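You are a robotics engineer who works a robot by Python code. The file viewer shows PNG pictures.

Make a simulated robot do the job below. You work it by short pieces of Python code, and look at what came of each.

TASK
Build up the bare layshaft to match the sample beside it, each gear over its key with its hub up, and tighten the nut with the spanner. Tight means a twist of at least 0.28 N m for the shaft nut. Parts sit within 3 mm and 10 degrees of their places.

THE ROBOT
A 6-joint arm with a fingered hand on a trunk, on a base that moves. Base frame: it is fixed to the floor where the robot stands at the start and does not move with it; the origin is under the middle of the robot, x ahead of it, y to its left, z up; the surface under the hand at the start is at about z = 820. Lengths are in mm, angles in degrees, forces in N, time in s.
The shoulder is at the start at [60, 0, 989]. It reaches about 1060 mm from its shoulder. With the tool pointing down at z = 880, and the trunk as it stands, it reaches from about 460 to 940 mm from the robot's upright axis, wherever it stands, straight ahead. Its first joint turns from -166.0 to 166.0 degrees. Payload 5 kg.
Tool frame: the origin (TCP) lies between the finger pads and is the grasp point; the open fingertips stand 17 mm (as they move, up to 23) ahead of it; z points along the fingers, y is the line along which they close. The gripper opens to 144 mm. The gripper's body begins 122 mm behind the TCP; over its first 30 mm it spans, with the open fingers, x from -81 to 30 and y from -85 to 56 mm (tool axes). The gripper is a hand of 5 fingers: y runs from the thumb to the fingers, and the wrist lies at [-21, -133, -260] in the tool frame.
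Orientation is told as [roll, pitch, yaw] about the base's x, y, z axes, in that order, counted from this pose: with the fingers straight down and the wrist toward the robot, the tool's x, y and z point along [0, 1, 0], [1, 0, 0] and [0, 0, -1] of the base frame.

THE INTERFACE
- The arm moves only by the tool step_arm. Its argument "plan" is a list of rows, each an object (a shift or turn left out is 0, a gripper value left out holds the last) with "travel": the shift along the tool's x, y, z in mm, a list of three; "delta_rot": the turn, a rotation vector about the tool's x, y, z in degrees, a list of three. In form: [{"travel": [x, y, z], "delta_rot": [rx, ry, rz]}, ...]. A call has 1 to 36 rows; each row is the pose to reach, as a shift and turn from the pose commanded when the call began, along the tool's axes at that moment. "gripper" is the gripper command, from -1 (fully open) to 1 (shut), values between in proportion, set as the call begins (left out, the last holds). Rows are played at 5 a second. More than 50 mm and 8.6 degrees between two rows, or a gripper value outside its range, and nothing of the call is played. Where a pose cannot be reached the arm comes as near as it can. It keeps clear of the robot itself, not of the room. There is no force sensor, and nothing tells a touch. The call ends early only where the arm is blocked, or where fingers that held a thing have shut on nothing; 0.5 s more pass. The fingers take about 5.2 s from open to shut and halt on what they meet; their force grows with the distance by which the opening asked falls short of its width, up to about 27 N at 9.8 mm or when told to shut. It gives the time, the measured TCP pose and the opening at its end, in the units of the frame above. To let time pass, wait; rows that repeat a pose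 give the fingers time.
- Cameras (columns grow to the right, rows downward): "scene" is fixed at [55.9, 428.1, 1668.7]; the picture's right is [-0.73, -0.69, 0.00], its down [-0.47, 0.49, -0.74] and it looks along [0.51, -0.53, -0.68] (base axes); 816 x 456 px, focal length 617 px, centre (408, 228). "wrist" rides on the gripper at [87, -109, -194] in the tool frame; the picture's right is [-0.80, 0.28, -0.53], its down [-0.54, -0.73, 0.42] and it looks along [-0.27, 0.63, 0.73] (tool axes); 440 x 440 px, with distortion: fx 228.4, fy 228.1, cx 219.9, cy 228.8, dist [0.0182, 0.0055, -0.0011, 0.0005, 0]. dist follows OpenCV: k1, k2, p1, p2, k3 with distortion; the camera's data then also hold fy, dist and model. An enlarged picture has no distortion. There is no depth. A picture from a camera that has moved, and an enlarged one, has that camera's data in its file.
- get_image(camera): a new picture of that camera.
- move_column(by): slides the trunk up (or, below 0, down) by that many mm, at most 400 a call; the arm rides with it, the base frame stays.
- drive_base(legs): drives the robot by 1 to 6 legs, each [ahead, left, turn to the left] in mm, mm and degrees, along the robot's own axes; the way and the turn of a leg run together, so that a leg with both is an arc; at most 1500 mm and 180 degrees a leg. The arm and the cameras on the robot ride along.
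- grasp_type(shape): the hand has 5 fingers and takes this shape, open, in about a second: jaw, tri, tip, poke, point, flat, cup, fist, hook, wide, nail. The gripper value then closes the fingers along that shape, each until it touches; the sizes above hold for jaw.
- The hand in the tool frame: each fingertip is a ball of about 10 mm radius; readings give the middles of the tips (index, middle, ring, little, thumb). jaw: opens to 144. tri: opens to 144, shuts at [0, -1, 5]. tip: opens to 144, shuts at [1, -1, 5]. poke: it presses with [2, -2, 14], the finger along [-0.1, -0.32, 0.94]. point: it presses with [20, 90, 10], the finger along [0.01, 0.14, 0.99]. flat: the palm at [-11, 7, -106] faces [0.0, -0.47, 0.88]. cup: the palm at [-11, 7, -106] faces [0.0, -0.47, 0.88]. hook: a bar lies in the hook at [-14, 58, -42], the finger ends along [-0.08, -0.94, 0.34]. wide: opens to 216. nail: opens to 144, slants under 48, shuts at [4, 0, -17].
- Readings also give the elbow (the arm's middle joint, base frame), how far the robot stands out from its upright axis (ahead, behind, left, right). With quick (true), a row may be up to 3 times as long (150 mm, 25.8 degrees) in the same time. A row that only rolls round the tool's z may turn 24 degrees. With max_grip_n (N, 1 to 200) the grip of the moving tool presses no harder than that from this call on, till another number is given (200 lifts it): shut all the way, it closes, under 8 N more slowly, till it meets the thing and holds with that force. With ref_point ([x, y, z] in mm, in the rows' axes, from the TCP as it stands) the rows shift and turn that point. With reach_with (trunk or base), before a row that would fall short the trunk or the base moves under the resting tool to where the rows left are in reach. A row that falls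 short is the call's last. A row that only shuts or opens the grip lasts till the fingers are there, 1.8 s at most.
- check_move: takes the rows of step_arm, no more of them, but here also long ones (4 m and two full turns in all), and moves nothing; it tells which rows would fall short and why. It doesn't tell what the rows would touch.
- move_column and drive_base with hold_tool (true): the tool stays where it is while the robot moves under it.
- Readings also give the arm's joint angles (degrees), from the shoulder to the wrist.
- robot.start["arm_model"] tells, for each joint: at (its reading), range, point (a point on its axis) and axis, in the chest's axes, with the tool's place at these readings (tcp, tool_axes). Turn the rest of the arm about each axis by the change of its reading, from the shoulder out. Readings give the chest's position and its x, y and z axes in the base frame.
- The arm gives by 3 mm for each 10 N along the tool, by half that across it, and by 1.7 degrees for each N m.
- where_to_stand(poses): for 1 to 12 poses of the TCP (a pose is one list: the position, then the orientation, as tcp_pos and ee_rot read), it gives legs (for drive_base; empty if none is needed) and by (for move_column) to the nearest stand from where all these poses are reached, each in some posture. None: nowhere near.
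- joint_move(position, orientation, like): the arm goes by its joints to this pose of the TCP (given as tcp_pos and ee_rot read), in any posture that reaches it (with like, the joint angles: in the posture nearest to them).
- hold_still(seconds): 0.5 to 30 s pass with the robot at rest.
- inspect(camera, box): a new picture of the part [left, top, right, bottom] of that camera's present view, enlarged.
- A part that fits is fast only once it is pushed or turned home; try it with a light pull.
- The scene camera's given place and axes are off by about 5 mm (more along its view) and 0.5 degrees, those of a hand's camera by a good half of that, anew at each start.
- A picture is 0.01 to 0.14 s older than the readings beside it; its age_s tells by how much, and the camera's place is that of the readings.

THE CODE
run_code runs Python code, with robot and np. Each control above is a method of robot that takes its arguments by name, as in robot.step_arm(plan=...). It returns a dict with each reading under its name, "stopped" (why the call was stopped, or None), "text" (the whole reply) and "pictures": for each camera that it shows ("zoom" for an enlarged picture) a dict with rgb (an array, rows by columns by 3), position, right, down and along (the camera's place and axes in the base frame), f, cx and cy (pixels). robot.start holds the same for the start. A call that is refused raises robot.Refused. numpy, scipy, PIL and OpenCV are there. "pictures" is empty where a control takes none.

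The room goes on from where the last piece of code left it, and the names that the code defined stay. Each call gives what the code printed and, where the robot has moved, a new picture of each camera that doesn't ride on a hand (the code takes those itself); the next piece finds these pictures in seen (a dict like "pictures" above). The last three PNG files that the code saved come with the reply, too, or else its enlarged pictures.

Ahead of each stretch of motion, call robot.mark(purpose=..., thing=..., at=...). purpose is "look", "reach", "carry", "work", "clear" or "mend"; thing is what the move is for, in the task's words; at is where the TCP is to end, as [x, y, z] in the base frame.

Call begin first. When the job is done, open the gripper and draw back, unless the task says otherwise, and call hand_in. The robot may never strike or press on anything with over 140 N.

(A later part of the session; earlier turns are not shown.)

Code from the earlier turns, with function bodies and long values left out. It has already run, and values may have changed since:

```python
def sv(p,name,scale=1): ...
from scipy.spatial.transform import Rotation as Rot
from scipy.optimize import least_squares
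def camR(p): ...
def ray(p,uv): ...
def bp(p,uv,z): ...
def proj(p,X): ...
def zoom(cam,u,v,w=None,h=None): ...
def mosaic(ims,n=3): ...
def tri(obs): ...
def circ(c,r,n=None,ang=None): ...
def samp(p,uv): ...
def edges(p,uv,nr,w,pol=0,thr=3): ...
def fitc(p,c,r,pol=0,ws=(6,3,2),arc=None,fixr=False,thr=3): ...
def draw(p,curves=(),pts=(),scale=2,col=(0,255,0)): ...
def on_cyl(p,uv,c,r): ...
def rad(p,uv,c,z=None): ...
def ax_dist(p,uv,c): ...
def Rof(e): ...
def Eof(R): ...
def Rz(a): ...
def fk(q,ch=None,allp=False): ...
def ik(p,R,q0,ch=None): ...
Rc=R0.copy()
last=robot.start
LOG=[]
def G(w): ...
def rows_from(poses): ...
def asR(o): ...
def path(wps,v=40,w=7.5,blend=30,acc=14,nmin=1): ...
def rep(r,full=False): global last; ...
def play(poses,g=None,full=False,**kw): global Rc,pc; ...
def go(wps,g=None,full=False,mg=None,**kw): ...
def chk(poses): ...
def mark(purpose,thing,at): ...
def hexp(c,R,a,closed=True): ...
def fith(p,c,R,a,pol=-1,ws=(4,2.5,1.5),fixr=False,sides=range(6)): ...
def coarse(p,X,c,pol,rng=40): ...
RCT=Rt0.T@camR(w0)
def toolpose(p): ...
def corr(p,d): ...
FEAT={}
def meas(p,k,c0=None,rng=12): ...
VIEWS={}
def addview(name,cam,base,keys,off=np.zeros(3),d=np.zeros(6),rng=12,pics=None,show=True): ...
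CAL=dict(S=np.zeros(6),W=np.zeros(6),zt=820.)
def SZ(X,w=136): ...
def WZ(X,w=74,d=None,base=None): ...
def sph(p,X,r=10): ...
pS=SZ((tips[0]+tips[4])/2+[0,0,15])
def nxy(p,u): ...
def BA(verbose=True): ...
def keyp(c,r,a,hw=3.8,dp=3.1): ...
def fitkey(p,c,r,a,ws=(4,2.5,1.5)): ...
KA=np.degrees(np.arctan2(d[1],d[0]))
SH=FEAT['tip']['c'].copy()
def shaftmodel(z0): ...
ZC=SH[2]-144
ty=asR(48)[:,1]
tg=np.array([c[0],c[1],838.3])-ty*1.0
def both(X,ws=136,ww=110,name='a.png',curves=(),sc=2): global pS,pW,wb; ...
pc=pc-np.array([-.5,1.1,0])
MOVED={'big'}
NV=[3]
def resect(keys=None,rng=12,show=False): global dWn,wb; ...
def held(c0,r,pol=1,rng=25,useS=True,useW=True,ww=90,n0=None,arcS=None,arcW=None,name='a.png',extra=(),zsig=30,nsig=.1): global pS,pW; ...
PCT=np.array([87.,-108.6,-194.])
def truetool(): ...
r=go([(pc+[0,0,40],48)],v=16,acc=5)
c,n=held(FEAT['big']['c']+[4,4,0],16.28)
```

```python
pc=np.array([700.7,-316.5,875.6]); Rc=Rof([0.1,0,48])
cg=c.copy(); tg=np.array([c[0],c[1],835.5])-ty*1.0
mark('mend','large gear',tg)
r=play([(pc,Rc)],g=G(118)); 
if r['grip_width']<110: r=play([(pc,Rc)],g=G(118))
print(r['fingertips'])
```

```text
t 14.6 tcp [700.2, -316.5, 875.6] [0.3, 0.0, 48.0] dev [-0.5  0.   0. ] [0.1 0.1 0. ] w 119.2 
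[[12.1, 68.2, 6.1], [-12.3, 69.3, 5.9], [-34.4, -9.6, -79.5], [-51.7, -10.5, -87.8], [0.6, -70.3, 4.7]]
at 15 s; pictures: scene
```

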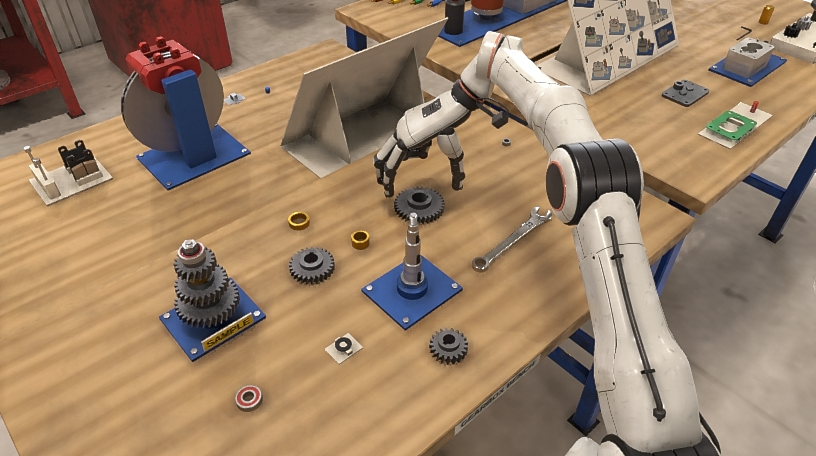

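```python
def tt():
    p,R=truetool(); print('true',p,Eof(R),'true-cmd',p-pc,Rot.from_matrix(R@Rc.T).as_rotvec(degrees=True)); return p,R
FEAT['s0']['skip']=1; MOVED|={'s0'}
resect(); tp,tR=tt(); c,n=held(cg,16.28,name=None); K=fitkey(pW,c,16.28,-129); print(K); cg=c.copy()
tg=np.array([c[0],c[1],835.0])-ty*1.0-(tp-pc)
r=go([(tg+[0,0,18],None),(tg,None)],v=16,acc=5,blend=10)
resect(); tt(); print(r['fingertips']); both(c+[0,0,-15],ws=136,ww=200); sv(pS,'a.png',2)
```

```text
w5 ['mid', 'sp1', 'sp2', 'b1', 's2', 'b0', 's3'] maxerr 0.1 dv [ 0.03 -0.7   0.13  0.    0.    0.02]
true [ 700.85 -316.67  875.25] [ 0.38 -0.   47.96] true-cmd [ 0.15 -0.17 -0.35] [ 0.19  0.21 -0.04]
centre [ 702.04 -308.63  848.09] tilt deg [-0.04 -0.09] n [112, 112] inl 223 | in tool [ 4.32  6.76 27.19] [ 0.35 -0.09]
[-128.33    3.72    3.06   30.  ]
t 16.0 tcp [702.1, -308.5, 838.1] [0.3, -0.1, 48.0] dev [0.9 0.7 2.7] [0.2 0.1 0. ] w 119.1 
w6 ['mid', 'sp1', 'sp2', 'b1', 's2', 'b0', 's3'] maxerr 0.07 dv [-0.23 -1.62  0.98 -0.04 -0.17 -0.03]
true [ 700.79 -309.11  836.71] [ 0.45  0.04 47.95] true-cmd [-0.43  0.1   1.36] [ 0.2   0.28 -0.05]
[[12.1, 68.2, 6.1], [-11.5, 67.4, 5.4], [-34.4, -9.6, -79.5], [-51.7, -10.5, -87.8], [0.6, -70.3, 4.7]]
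at 16 s; pictures: scene, a.png
```

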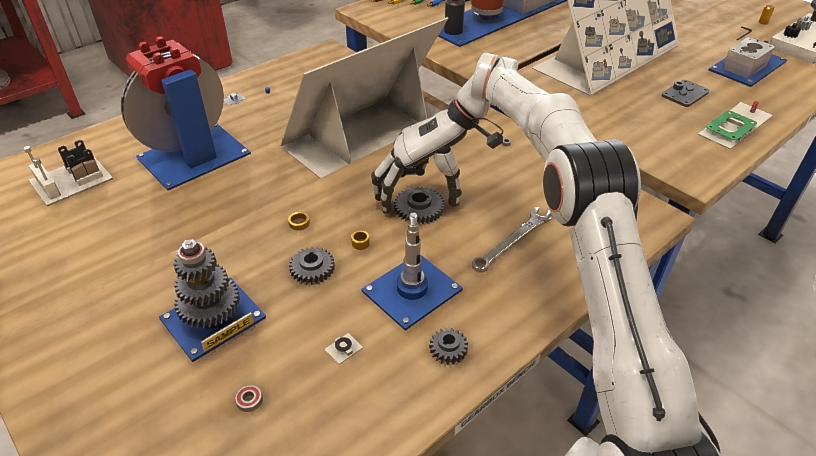

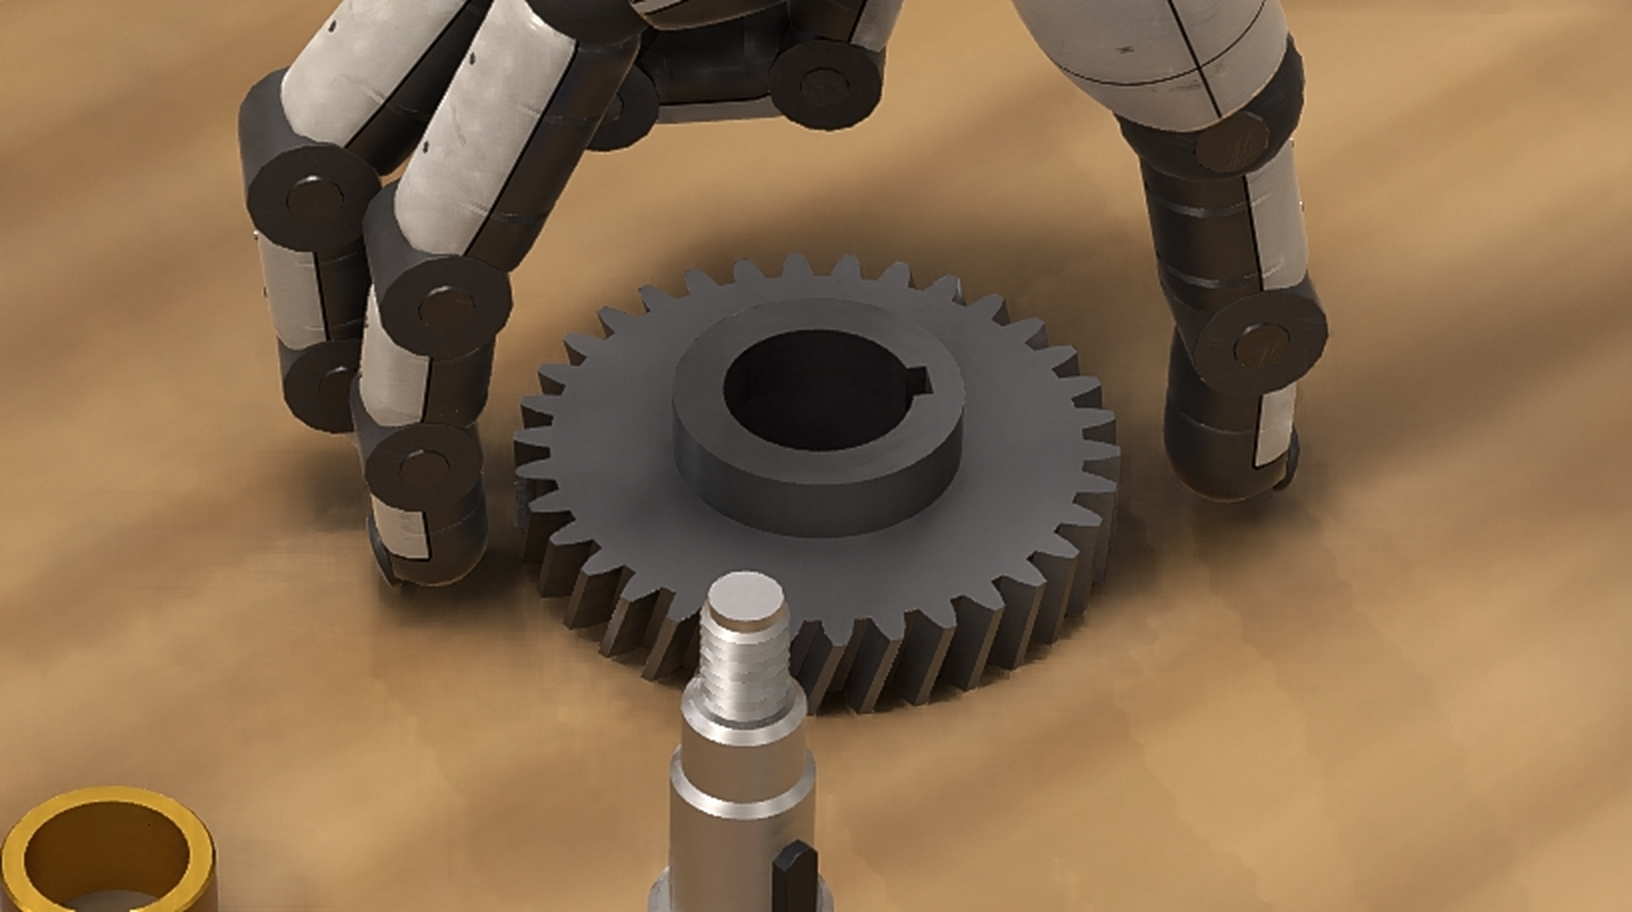

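```python
r=play([(pc,Rc)]*4,g=1); print(r['fingertips'])
resect(); tt(); c,n=held(cg,16.28,name=None)
r=go([(pc+[0,0,8],None)],v=2,acc=1); print(r['fingertips'])
resect(); tt(); c,n=held(cg+[0,0,3],16.28,name=None); both(c+[0,0,-10],ww=140)
```

```text
t 18.5 tcp [702.3, -308.0, 837.9] [0.2, -0.2, 48.0] dev [1.1 1.2 2.5] [ 0.2 -0.1  0. ] w 95.7 
[[12.3, 57.6, 6.1], [-12.8, 56.6, 5.3], [-34.9, -8.3, -92.4], [-52.1, -8.1, -99.9], [0.1, -58.9, 4.8]]
w7 ['mid', 'sp1', 'sp2', 'b1', 's2', 'b0', 's3'] maxerr 0.08 dv [ 0.43 -0.49  1.27  0.07 -0.06  0.01]
true [ 701.22 -308.45  836.04] [ 0.29 -0.19 47.94] true-cmd [-0.    0.76  0.69] [ 0.27  0.01 -0.06]
centre [ 701.67 -308.68  848.1 ] tilt deg [-0.08 -0.03] n [112, 115] inl 225 | in tool [ -0.43   0.17 -12.06] [0.33 0.11]
t 20.3 tcp [700.4, -311.0, 841.3] [0.3, 0.0, 48.0] dev [-0.8 -1.8 -2.1] [ 0.1  0.1 -0. ] w 95.4 
[[12.9, 57.0, 5.7], [-12.8, 57.7, 5.8], [-36.0, -7.1, -93.5], [-52.1, -8.1, -99.9], [0.1, -58.9, 4.8]]
w8 ['mid', 'sp1', 'sp2', 'b1', 's2', 'b0', 's3'] maxerr 0.08 dv [ 0.4  -0.48  0.93 -0.   -0.1   0.06]
true [ 701.3  -309.66  840.55] [ 0.39 -0.   47.96] true-cmd [ 0.08 -0.46 -2.8 ] [ 0.19  0.21 -0.04]
centre [ 701.48 -310.16  852.07] tilt deg [ 0.93 -0.68] n [113, 113] inl 222 | in tool [ -0.39  -0.24 -11.52] [-0.76  0.12]
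at 20 s; pictures: scene, a.png
```

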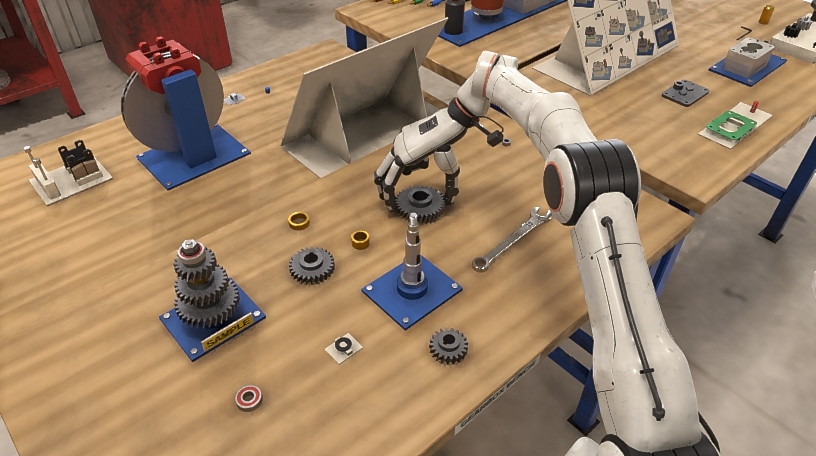

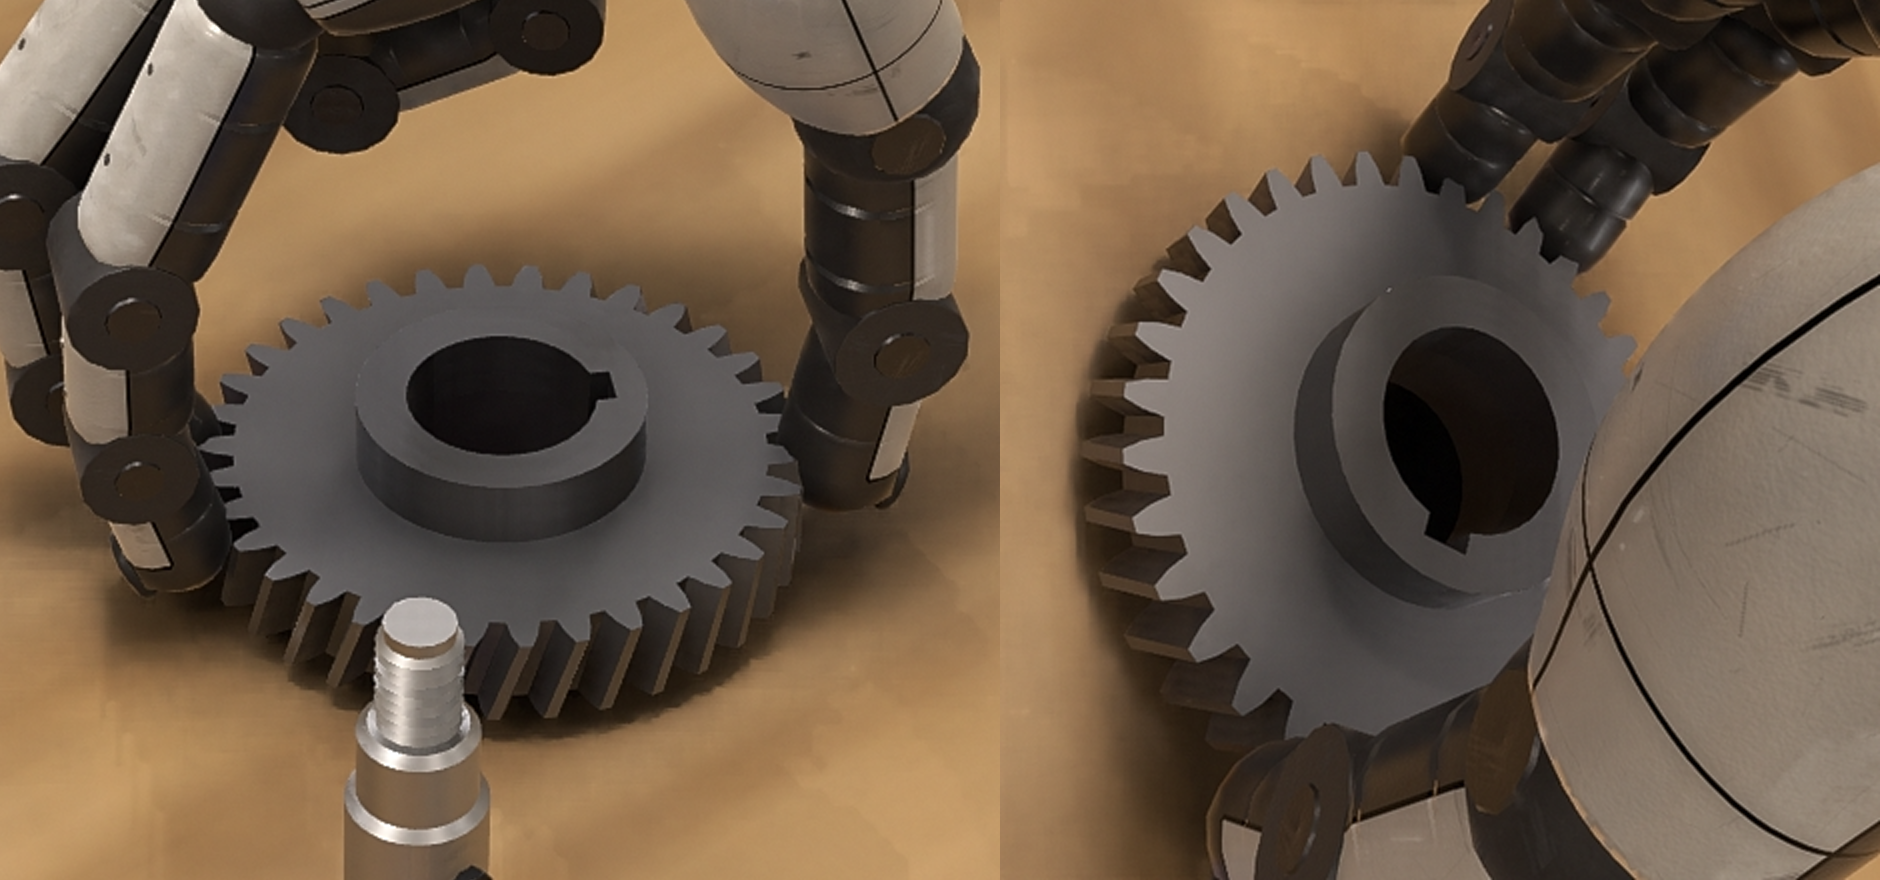

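```python
mark('carry','large gear',[SH[0],SH[1],ZC+30])
r=go([(pc+[0,0,14],None)],v=2,acc=1); print(r['fingertips'])
resect(); tt(); c,n=held(c+[0,0,14],16.28); print(fitkey(pW,c,16.28,-128.3))
```

```text
t 22.4 tcp [701.3, -308.4, 858.0] [0.3, 0.0, 48.0] dev [0.1 0.8 0.6] [ 0.1  0.1 -0. ] w 92.7 
[[12.6, 56.8, 5.7], [-11.6, 57.2, 6.4], [-36.3, -5.8, -93.1], [-52.1, -8.1, -99.9], [1.0, -58.6, 3.7]]
w9 ['mid', 'sp1', 'sp2', 'b1', 's2', 'b0', 's3'] maxerr 0.09 dv [ 0.2  -0.72  0.96  0.05  0.05  0.02]
true [ 701.84 -309.33  856.37] [ 0.39 -0.03 47.95] true-cmd [ 0.62 -0.12 -0.98] [ 0.21  0.19 -0.05]
centre [ 701.56 -309.57  868.3 ] tilt deg [ 1.   -0.52] n [113, 112] inl 224 | in tool [  0.13  -0.36 -11.93] [-0.71  0.31]
[-128.54    3.74    3.05   30.  ]
at 22 s; pictures: scene, a.png
```

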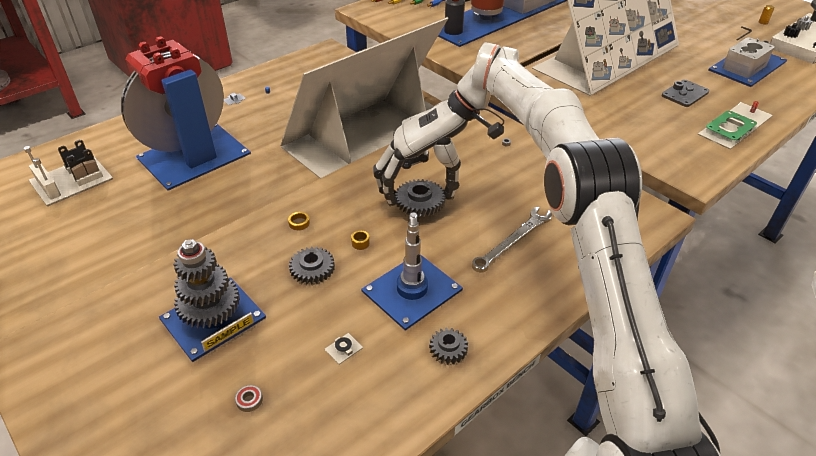

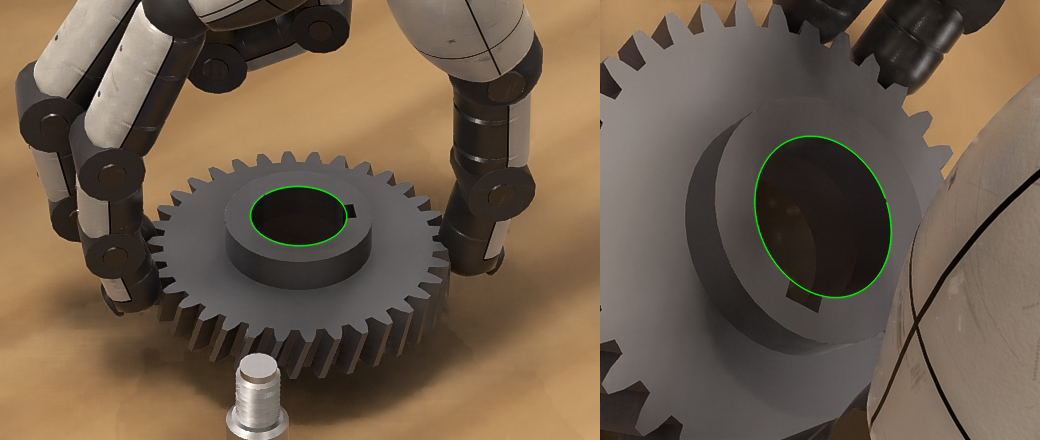

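```python
def align(n):
    a=np.cross(n,[0,0,1.]); return Rot.from_rotvec(a/max(np.linalg.norm(a),1e-12)*np.arcsin(np.linalg.norm(a))).as_matrix()
def target(c,n,goal,dyaw=0,tilt=True):
    """commanded pose that brings the held point c to goal, levels n, turns by dyaw"""
    D=Rz(dyaw)@(align(n) if tilt else np.eye(3)); return np.asarray(goal,float)+D@(pc-c), D@Rc
def wrap(a): return (a+180)%360-180
p1,R1=target(c,n,[SH[0],SH[1],SH[2]+28+8],wrap(KA+128.54)); print(p1,Eof(R1))
pp=path([([690,-295,930],38),([640,-232,1036],15),(p1+[0,0,6],R1),(p1,R1)],v=22,w=5,acc=3,blend=30); chk(pp)
print(np.array([[np.hypot(*(p[:2]-SH[:2])),p[2]] for p,_ in pp]).T.round(0))
r=play(pp); print(r['fingertips'])
resect(); tt(); c,n=held(np.array([SH[0],SH[1],SH[2]+36]),16.28); K=fitkey(pW,c,16.28,KA); print(K,fitkey(pS,c,16.28,KA),c-SH)
```

```text
[ 555.68 -129.14 1028.96] [-1.   -0.28 -8.47]
rows 23 ik err 0.0 max dq 7.2 end [ 19. -11.   0. 114.  -4.  47. -28.]
[[ 231.  230.  228.  226.  223.  219.  212.  202.  189.  176.  163.  150.  134.  113.   92.   70.   51.   35.   22.   13.    6.    1.    0.]
 [ 859.  863.  870.  880.  893.  908.  926.  944.  962.  979.  996. 1014. 1028. 1035. 1036. 1036. 1035. 1035. 1035. 1032. 1030. 1029. 1029.]]
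t 27.6 tcp [555.3, -128.2, 1031.5] [-1.0, -0.4, -8.1] dev [-0.4  0.9  2.5] [-0.  -0.1  0.4] w 92.8 
[[12.6, 56.8, 5.7], [-11.6, 57.2, 6.4], [-36.3, -5.8, -93.1], [-52.1, -8.1, -99.9], [0.1, -58.8, 4.2]]
numpy/_core/fromnumeric.py:3860: RuntimeWarning: Mean of empty slice.
  return _methods._mean(a, axis=axis, dtype=dtype,
numpy/_core/_methods.py:144: RuntimeWarning: invalid value encountered in scalar divide
  ret = ret.dtype.type(ret / rcount)
w10 ['mid', 'small', 'sp1', 'sp2', 'b1', 'b2', 'b3', 's2', 's3'] maxerr 0.1 dv [-0.67 -0.06  0.81 -0.04 -0.06  0.07]
true [ 554.59 -128.09 1029.6 ] [-0.88 -0.35 -8.18] true-cmd [-1.09  1.05  0.64] [ 0.1  -0.09  0.29]
centre [ 554.44 -128.41 1040.89] tilt deg [-0.08  0.19] n [112, 87] inl 195 | in tool [ -0.51  -0.03 -11.28] [-0.7   0.25]
[174.67   4.04   3.66  22.  ] [175.54   3.75   3.14  30.  ] [-1.1   0.99 36.97]
at 28 s; pictures: scene, a.png
```

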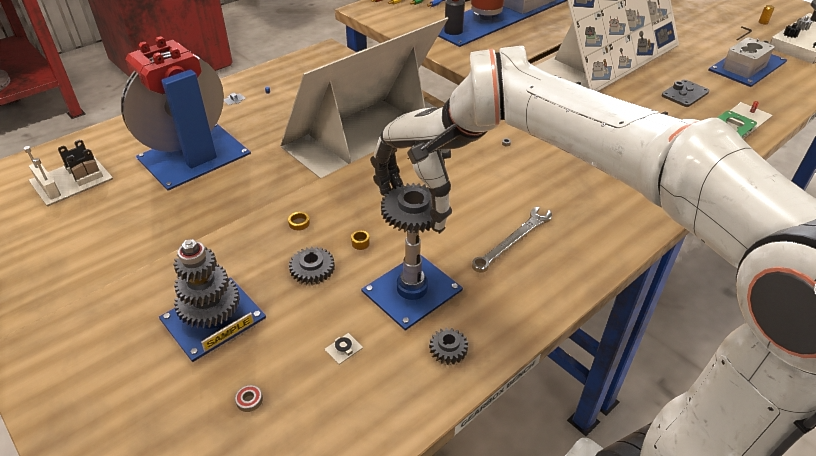

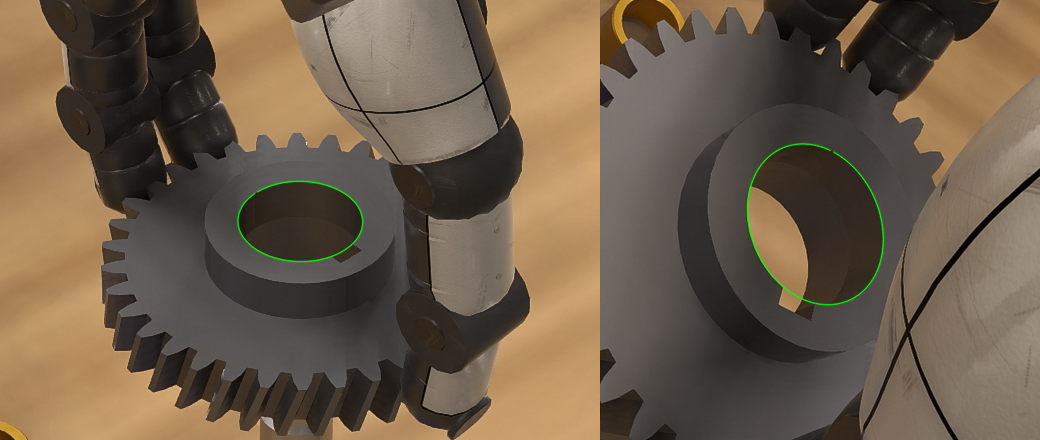

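```python
import warnings; warnings.filterwarnings('ignore')
MOVED|={'tip'}
p1,R1=target(c,n,[SH[0]-.3,SH[1]+.3,ZC+45+28],-0.4,tilt=False)
r=go([(p1,R1)],v=16,acc=3)
resect(); tt(); c,n=held(np.array([SH[0],SH[1],ZC+73]),16.28); print(fitkey(pW,c,16.28,KA),fitkey(pS,c,16.28,KA),c-[SH[0],SH[1],ZC+28])
```

```text
t 31.2 tcp [555.3, -129.1, 921.7] [-1.0, -0.3, -8.6] dev [-1.2  0.7  0.7] [-0.  -0.   0.3] w 92.8 
w11 ['mid', 'small', 'sp1', 'sp2', 'b1', 'b2', 's2', 's3'] maxerr 0.12 dv [-0.5  -0.58 -0.   -0.   -0.04 -0.01]
true [ 555.15 -128.96  920.86] [-0.87 -0.29 -8.67] true-cmd [-1.32  0.89 -0.13] [ 0.12 -0.03  0.2 ]
centre [ 554.86 -129.05  932.42] tilt deg [-0.04  0.16] n [80, 79] inl 153 | in tool [ -0.31  -0.21 -11.56] [-0.72  0.23]
[175.24   3.74   3.12  26.  ] [174.97   3.71   2.97  30.  ] [-0.68  0.36 44.5 ]
at 31 s; pictures: scene, a.png
```

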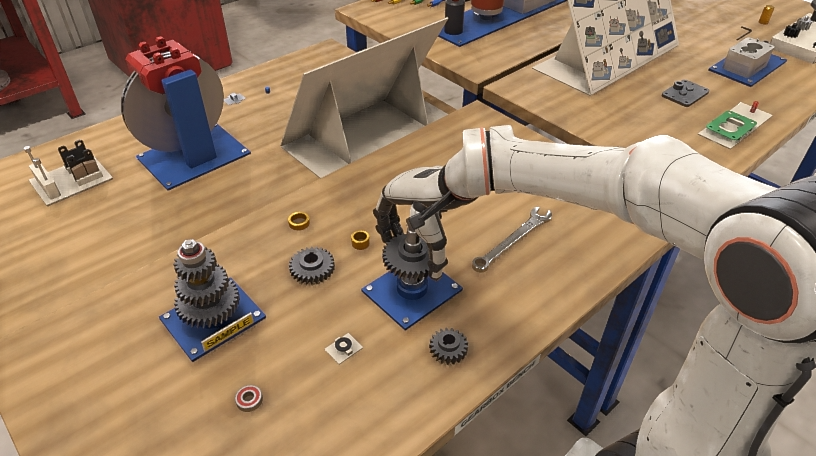

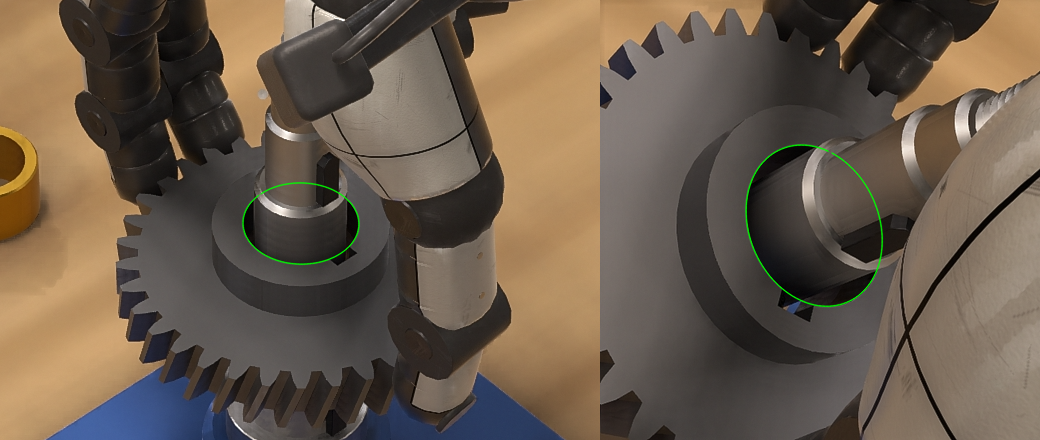

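```python
p1,R1=target(c,n,[SH[0],SH[1],ZC+16+28],-0.1,tilt=False)
r=go([([p1[0],p1[1],pc[2]-1],R1),(p1,R1)],v=4,acc=1.2,blend=1)
resect(); tt(); c,n=held(np.array([SH[0],SH[1],ZC+44]),16.28,useS=False,zsig=.3,rng=8); print(fitkey(pW,c,16.28,KA),c-[SH[0],SH[1],ZC+28])
```

```text
t 33.5 tcp [555.3, -129.0, 892.0] [-1.0, -0.2, -9.1] dev [-1.9  1.2 -0.5] [ 0.   0.1 -0.1] w 92.8 
w12 ['mid', 'sp1', 'sp2', 'b1', 'b2', 's2', 's3'] maxerr 0.1 dv [-1.48  0.23  0.92 -0.04  0.02  0.08]
true [ 556.43 -129.77  892.75] [-0.87 -0.15 -9.15] true-cmd [-0.72  0.43  0.26] [ 0.14  0.11 -0.18]
centre [ 555.61 -129.4   904.93] tilt deg [0.12 0.51] n [57] inl 55 | in tool [  0.05  -0.84 -12.18] [-0.35  0.19]
[174.89   3.75   2.97  30.  ] [ 0.07  0.   17.01]
at 34 s; pictures: scene, a.png
```

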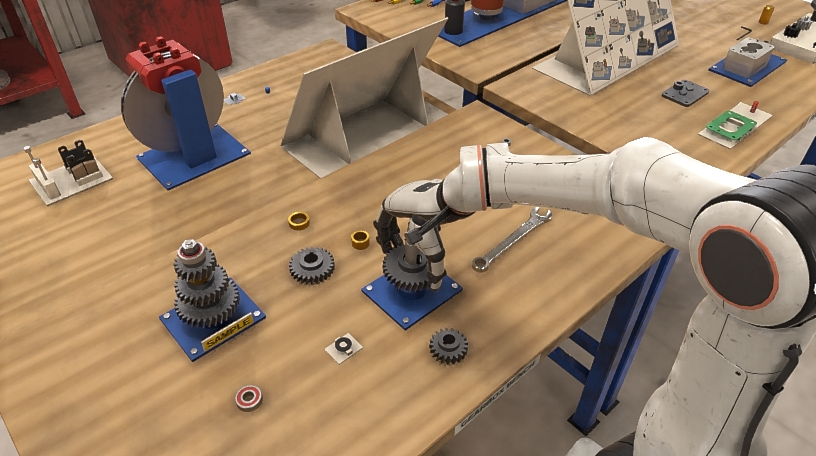

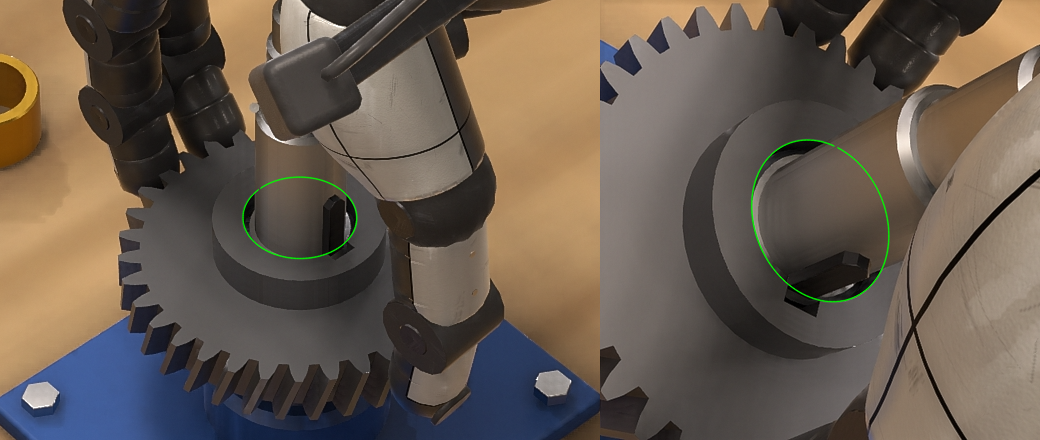

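```python
r=go([(pc+[-.3,0,-5],None)],v=2,acc=1)
resect(); tt(); c,n=held(c-[0,0,5],16.28,useS=False,zsig=1,rng=8,name=None); print(fitkey(pW,c,16.28,KA),c-[SH[0],SH[1],ZC+28])
```

```text
t 34.6 tcp [555.7, -129.6, 888.2] [-1.0, -0.3, -9.1] dev [-1.2  0.6  0.7] [-0.  -0.  -0.1] w 92.8 
w13 ['mid', 'sp1', 'sp2', 'b1', 'b2', 's2', 's3'] maxerr 0.08 dv [ 0.4  -0.05 -0.68 -0.   -0.    0.1 ]
true [ 556.27 -129.62  888.05] [-0.88 -0.29 -9.15] true-cmd [-0.59  0.59  0.56] [ 0.11 -0.02 -0.19]
centre [ 560.59 -133.83  892.47] tilt deg [1.6  5.73] n [40] inl 38 | in tool [-3.54  4.96 -4.35] [5.   0.95]
[175.56   3.91   3.33  15.  ] [ 5.05 -4.42  4.55]
at 35 s; pictures: scene, 250_zoom.png, 251_zoom.png, 252_zoom.png
```

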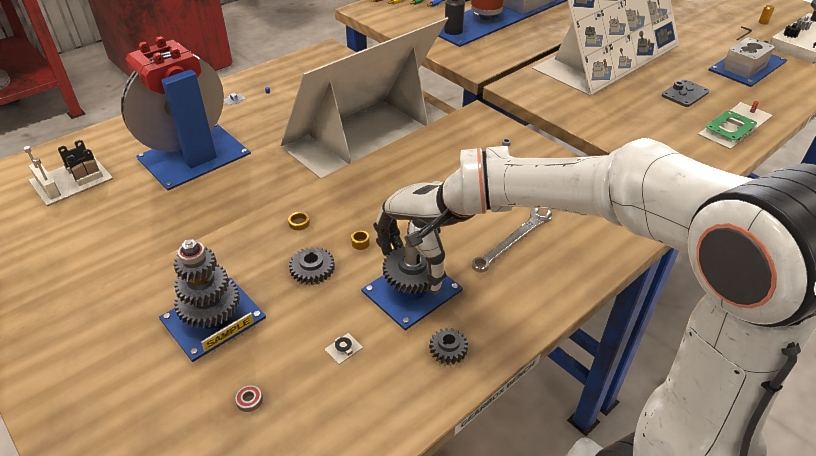

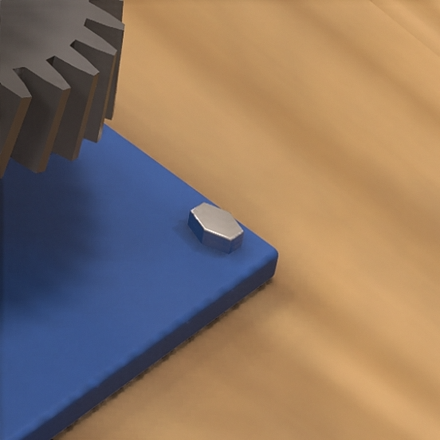

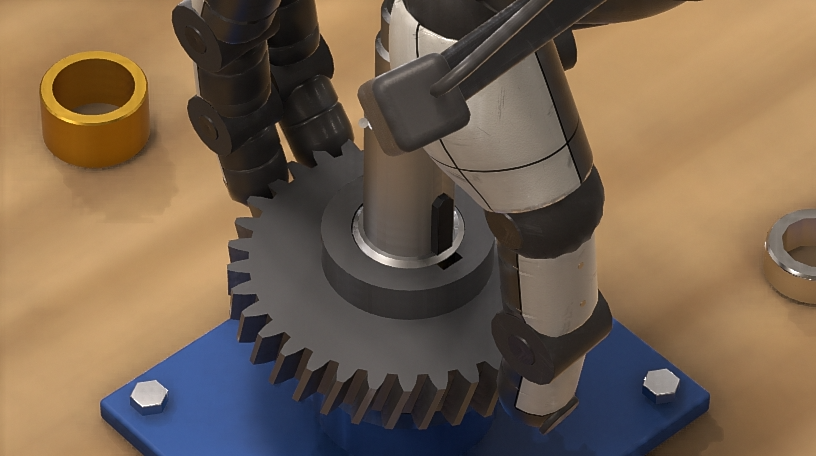

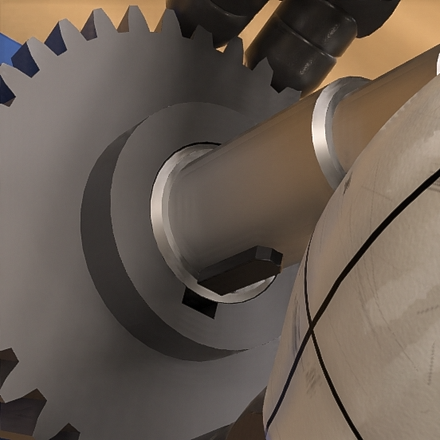

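```python
r=go([(pc+[0,0,-4],None)],v=2,acc=1)
mark('clear','large gear',[SH[0],SH[1],1035])
r=play([(pc,Rc)],g=G(114))
r=go([([pc[0],pc[1],1036],0)],v=36,acc=10)
def seat(r,z0,pol=1,arc=(80,190),name='a.png',extra=()):
    p=SZ([SH[0],SH[1],z0]); sv(draw(p,[circ([SH[0],SH[1],z0],r,ang=np.radians(np.linspace(40,225,60)))]+list(extra))[:,300:1330],name); return p
p=seat(25,ZC+28,extra=[circ([SH[0],SH[1],ZC+16],52.3),keyp(np.array([SH[0],SH[1],ZC+28]),16.3,KA)])
```

```text
t 35.9 tcp [555.7, -130.3, 884.2] [-1.0, -0.2, -9.1] dev [-1.2 -0.1  0.7] [ 0.   0.1 -0.1] w 92.8 
t 37.4 tcp [556.7, -131.9, 884.3] [-1.1, -0.2, -9.1] dev [-0.2 -1.7  0.8] [-0.1  0.1 -0.1] w 114.2 
t 39.6 tcp [554.9, -129.7, 1036.4] [0.0, 0.2, -0.2] dev [-2.   0.5  0.4] [ 0.   0.2 -0.2] w 114.2
at 40 s; pictures: scene, a.png
```

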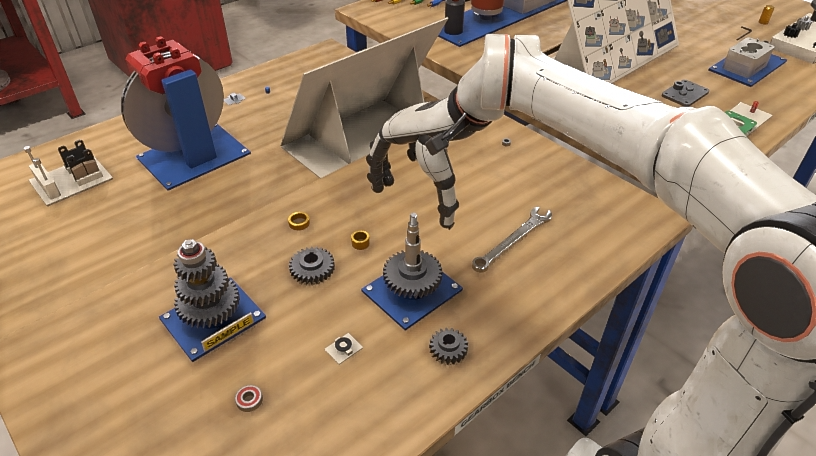

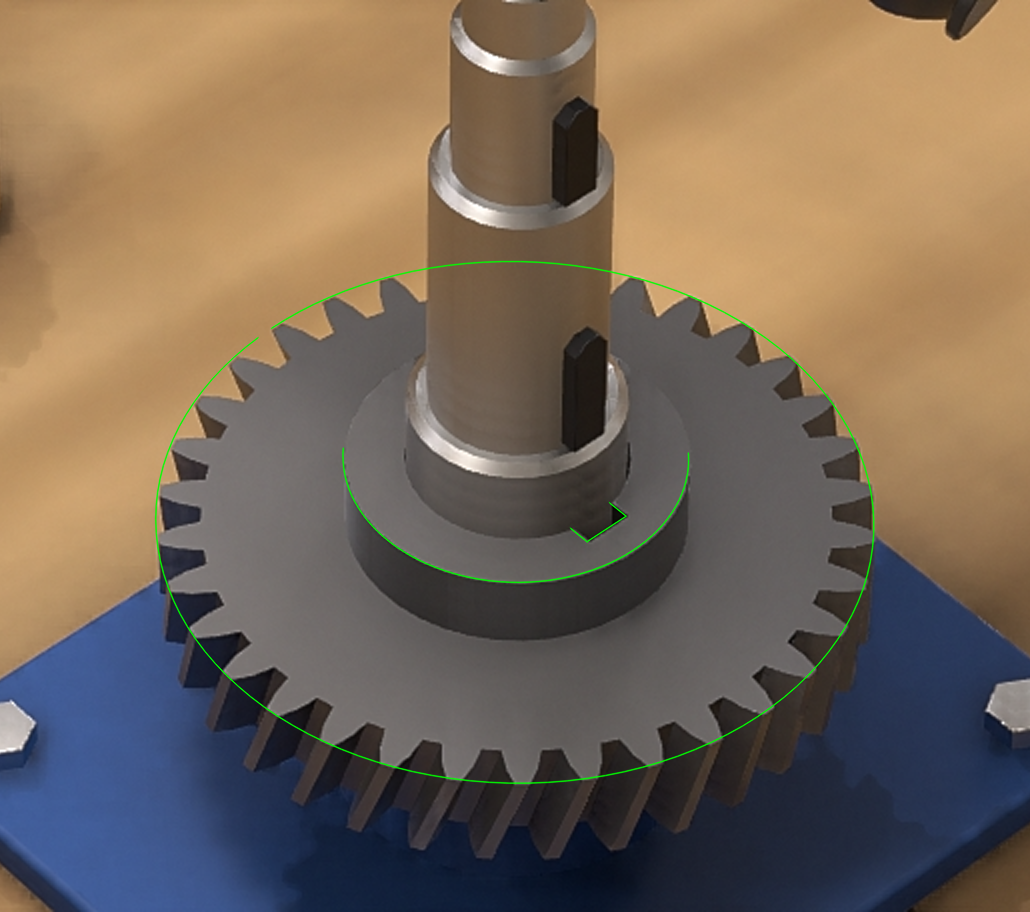

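```python
for n_,V in VIEWS.items():
    if V['cam']=='wrist': V['sig']=[.8,.8,.8,.08,.08,.08]
VIEWS.pop('w4'); BA(False); SH=FEAT['tip']['c'].copy(); ZC=SH[2]-144; zt=CAL['zt']; print(CAL,SH)
c=FEAT['sp1']['c']; mark('reach','short spacer',[c[0],c[1],838])
pp=path([([700,-118,1036],8),([c[0],c[1],900],20),([c[0],c[1],842],20)],v=45,acc=12,blend=40); chk(pp)
print(np.array([[np.hypot(*(p[:2]-SH[:2])),np.hypot(*(p[:2]-c[:2])),p[2]] for p,_ in pp]).T.round(0))
r=play(pp,g=G(58)); print(r['fingertips'])
resect(); tt(); both(c,ww=110)
```

```text
{'S': array([ 2.66,  4.79,  9.55, -0.02,  0.58, -0.01]), 'W': array([-0.63, -0.41,  2.8 , -0.12,  0.03,  0.08]), 'zt': np.float64(820.0617178993086)} [ 555.62 -129.43 1003.94]
rows 13 ik err 0.0 max dq 8.0 end [ 14.  47.   0.  62.  17.  50. -65.]
[[   7.   23.   51.   89.  132.  170.  201.  233.  264.  284.  289.  290.  290.]
 [ 283.  266.  239.  200.  157.  120.   88.   57.   25.    5.    0.    0.    0.]
 [1036. 1036. 1036. 1036. 1032. 1012.  983.  953.  924.  891.  864.  848.  842.]]
t 42.5 tcp [843.9, -105.9, 844.3] [0.2, -0.2, 19.9] dev [-0.3 -0.4  2.3] [ 0.3 -0.1 -0.1] w 58.6 
[[12.5, 39.6, 5.0], [-11.9, 38.7, 5.0], [-34.8, -10.3, -77.9], [-52.0, -11.7, -87.0], [-0.1, -40.5, 4.2]]
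w14 ['mid', 'sp1', 's3'] maxerr 0.04 dv [ 1.14 -0.02  0.08  0.02 -0.01 -0.04]
true [ 843.59 -106.53  843.15] [ 0.2  -0.11 19.89] true-cmd [-0.56 -1.08  1.15] [ 0.23 -0.03 -0.11]
at 43 s; pictures: scene, a.png
```

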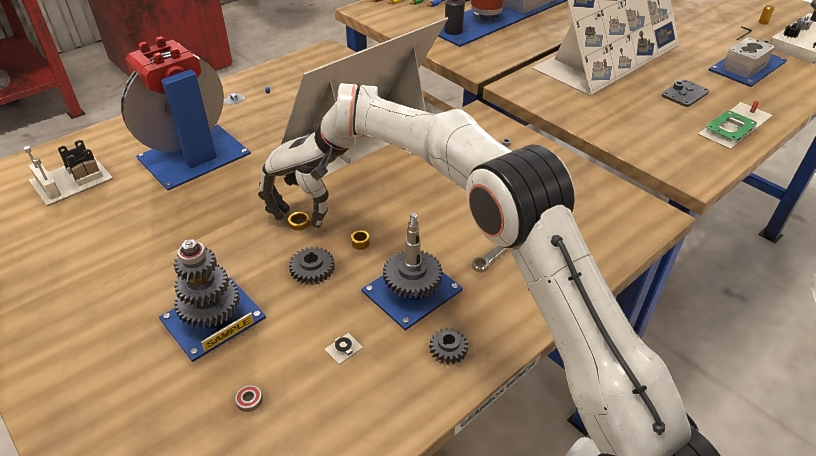

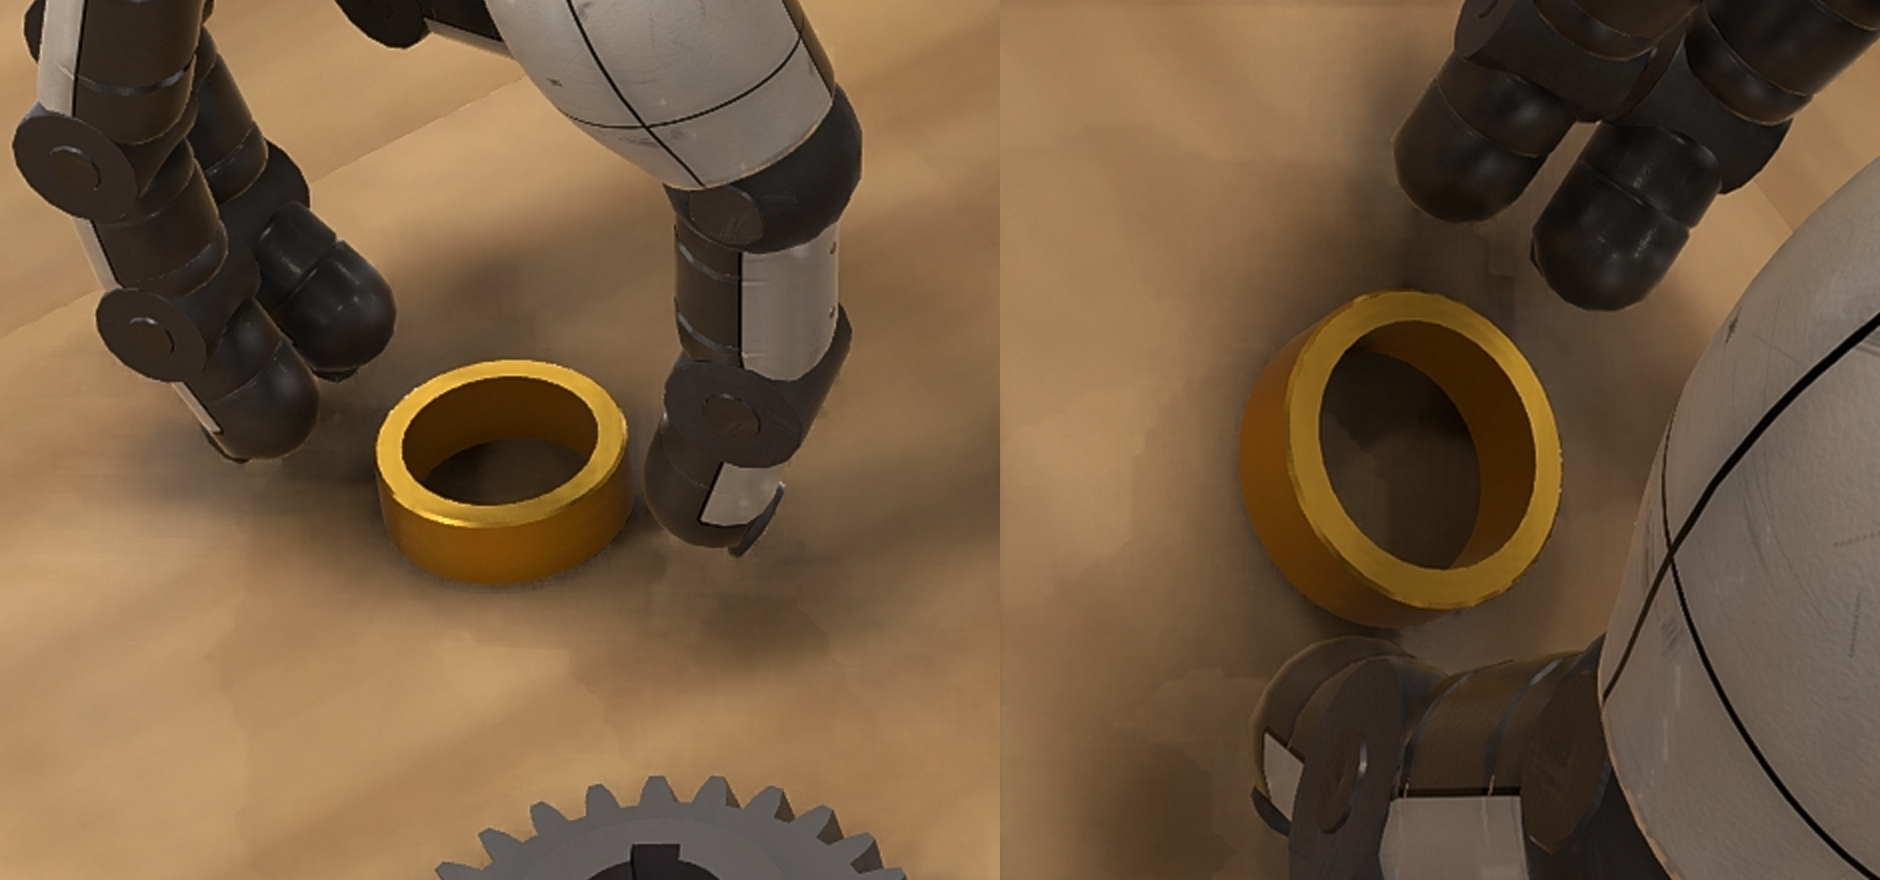

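```python
r=go([([pc[0],pc[1]+.5,835.3],None)],v=4,acc=2)
resect(); tt()
r=play([(pc,Rc)]*2,g=1,max_grip_n=10); print(r['fingertips']); MOVED|={'sp1'}
resect(); tt(); c,n=held(FEAT['sp1']['c'],16.28,name=None)
mark('carry','short spacer',[SH[0],SH[1],ZC+46])
r=go([(pc+[0,0,14],None)],v=5,acc=2); print(r['fingertips'])
resect(); tt(); c,n=held(c+[0,0,12],16.28)
```

```text
t 43.6 tcp [843.7, -105.1, 837.4] [0.2, -0.2, 19.9] dev [-0.5 -0.1  2.1] [ 0.3 -0.1 -0.1] w 59.1 
w15 ['mid', 'sp1', 's3'] maxerr 0.05 dv [ 0.29 -0.59  0.1   0.01  0.01  0.02]
true [ 843.82 -105.67  836.81] [ 0.16 -0.11 19.89] true-cmd [-0.34 -0.72  1.51] [ 0.19 -0.05 -0.11]
t 45.9 tcp [843.6, -105.0, 837.6] [0.2, -0.1, 19.9] dev [-0.6 -0.   2.3] [ 0.2 -0.  -0.1] w 33.4 
[[11.9, 25.3, 5.0], [-11.4, 22.9, 6.0], [-35.1, -9.9, -87.8], [-51.2, -10.2, -96.3], [-0.3, -30.0, 4.2]]
w16 ['mid', 's3'] maxerr 0.01 dv [ 0.26 -0.81  0.42  0.05  0.03  0.01]
true [ 844.16 -105.43  837.01] [ 0.13 -0.07 19.93] true-cmd [ 0.01 -0.48  1.71] [ 0.15 -0.02 -0.07]
centre [ 843.58 -105.1   834.16] tilt deg [ 0.06 -0.19] n [119, 120] inl 221 | in tool [ 0.5  -0.44  2.85] [-0.06  0.06]
t 47.5 tcp [844.6, -106.5, 851.1] [0.2, -0.2, 19.9] dev [ 0.4 -1.5  1.8] [ 0.3 -0.1 -0.1] w 33.1 
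[[11.9, 25.3, 5.0], [-11.7, 25.0, 6.0], [-36.0, -5.7, -93.4], [-52.0, -7.9, -100.4], [-0.3, -30.0, 4.2]]
w17 ['mid', 's3'] maxerr 0.01 dv [-0.    0.48  0.54 -0.04  0.01 -0.08]
true [ 845.11 -106.32  850.21] [ 0.1  -0.24 19.9 ] true-cmd [ 0.95 -1.37  0.91] [ 0.18 -0.19 -0.1 ]
centre [ 844.91 -106.    846.97] tilt deg [ 0.39 -0.96] n [114, 120] inl 211 | in tool [ 0.36 -0.09  3.24] [-0.93  0.28]
at 47 s; pictures: scene, a.png
```

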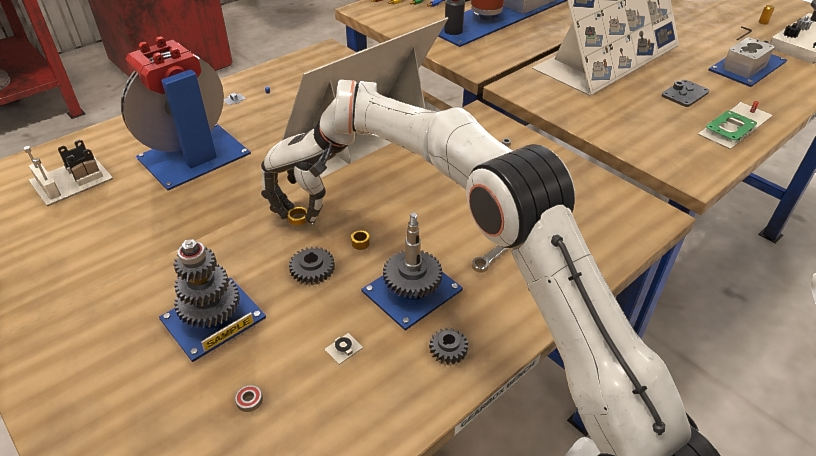

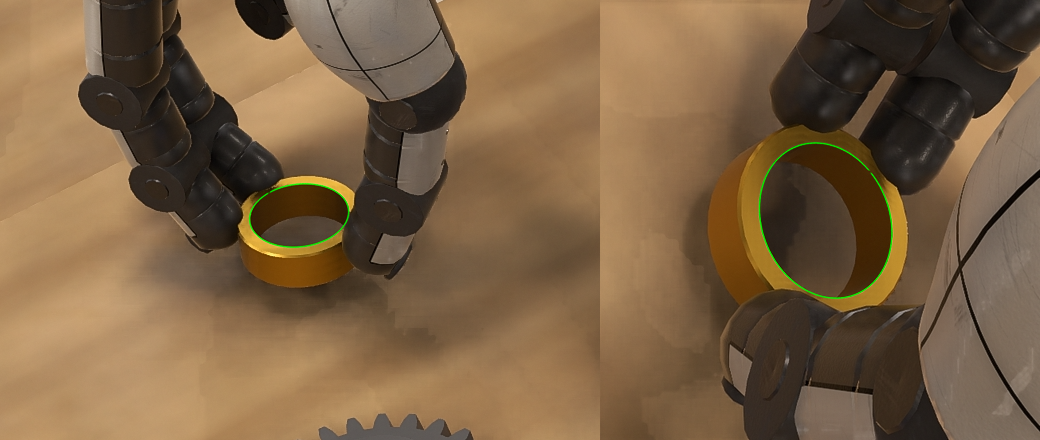

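```python
def inhand(c,n):
    tp,tR=truetool(); return tR.T@(c-tp),tR.T@n
def pose_for(ih,goal,yaw):
    R=asR(yaw); R=align(R@ih[1])@R; return np.asarray(goal,float)-R@ih[0],R
ih=inhand(c,n); p1,R1=pose_for(ih,[SH[0],SH[1],SH[2]+14+6],30); p1+=[.7,-.2,0]
pp=path([([820,-108,930],22),([670,-120,1040],26),(p1+[0,0,10],R1),(p1,R1)],v=32,acc=5,blend=30); chk(pp)
r=play(pp)
resect(); tt(); c,n=held(np.array([SH[0],SH[1],SH[2]+20]),16.28); print(c-SH)
```

```text
rows 19 ik err 0.0 max dq 4.9 end [ 29.  -1.   0. 104.  17.  70. -92.]
t 51.5 tcp [555.9, -128.9, 1028.7] [-1.1, -0.2, 29.9] dev [-0.6  1.   1.5] [-0.2 -0.  -0.1] w 33.3 
w18 ['mid', 'small', 'bear', 'b1', 'b2', 'b3', 's2', 'b0', 's3'] maxerr 0.07 dv [ 0.89 -0.64  0.63  0.05  0.06 -0.05]
true [ 555.88 -130.14 1028.35] [-0.98 -0.28 29.83] true-cmd [-0.66 -0.29  1.17] [-0.04 -0.02 -0.17]
centre [ 555.48 -130.06 1025.28] tilt deg [-0.19  1.  ] n [72, 53] inl 115 | in tool [ 0.31 -0.32  3.07] [-0.02  0.62]
[-0.14 -0.64 21.34]
at 52 s; pictures: scene, a.png
```

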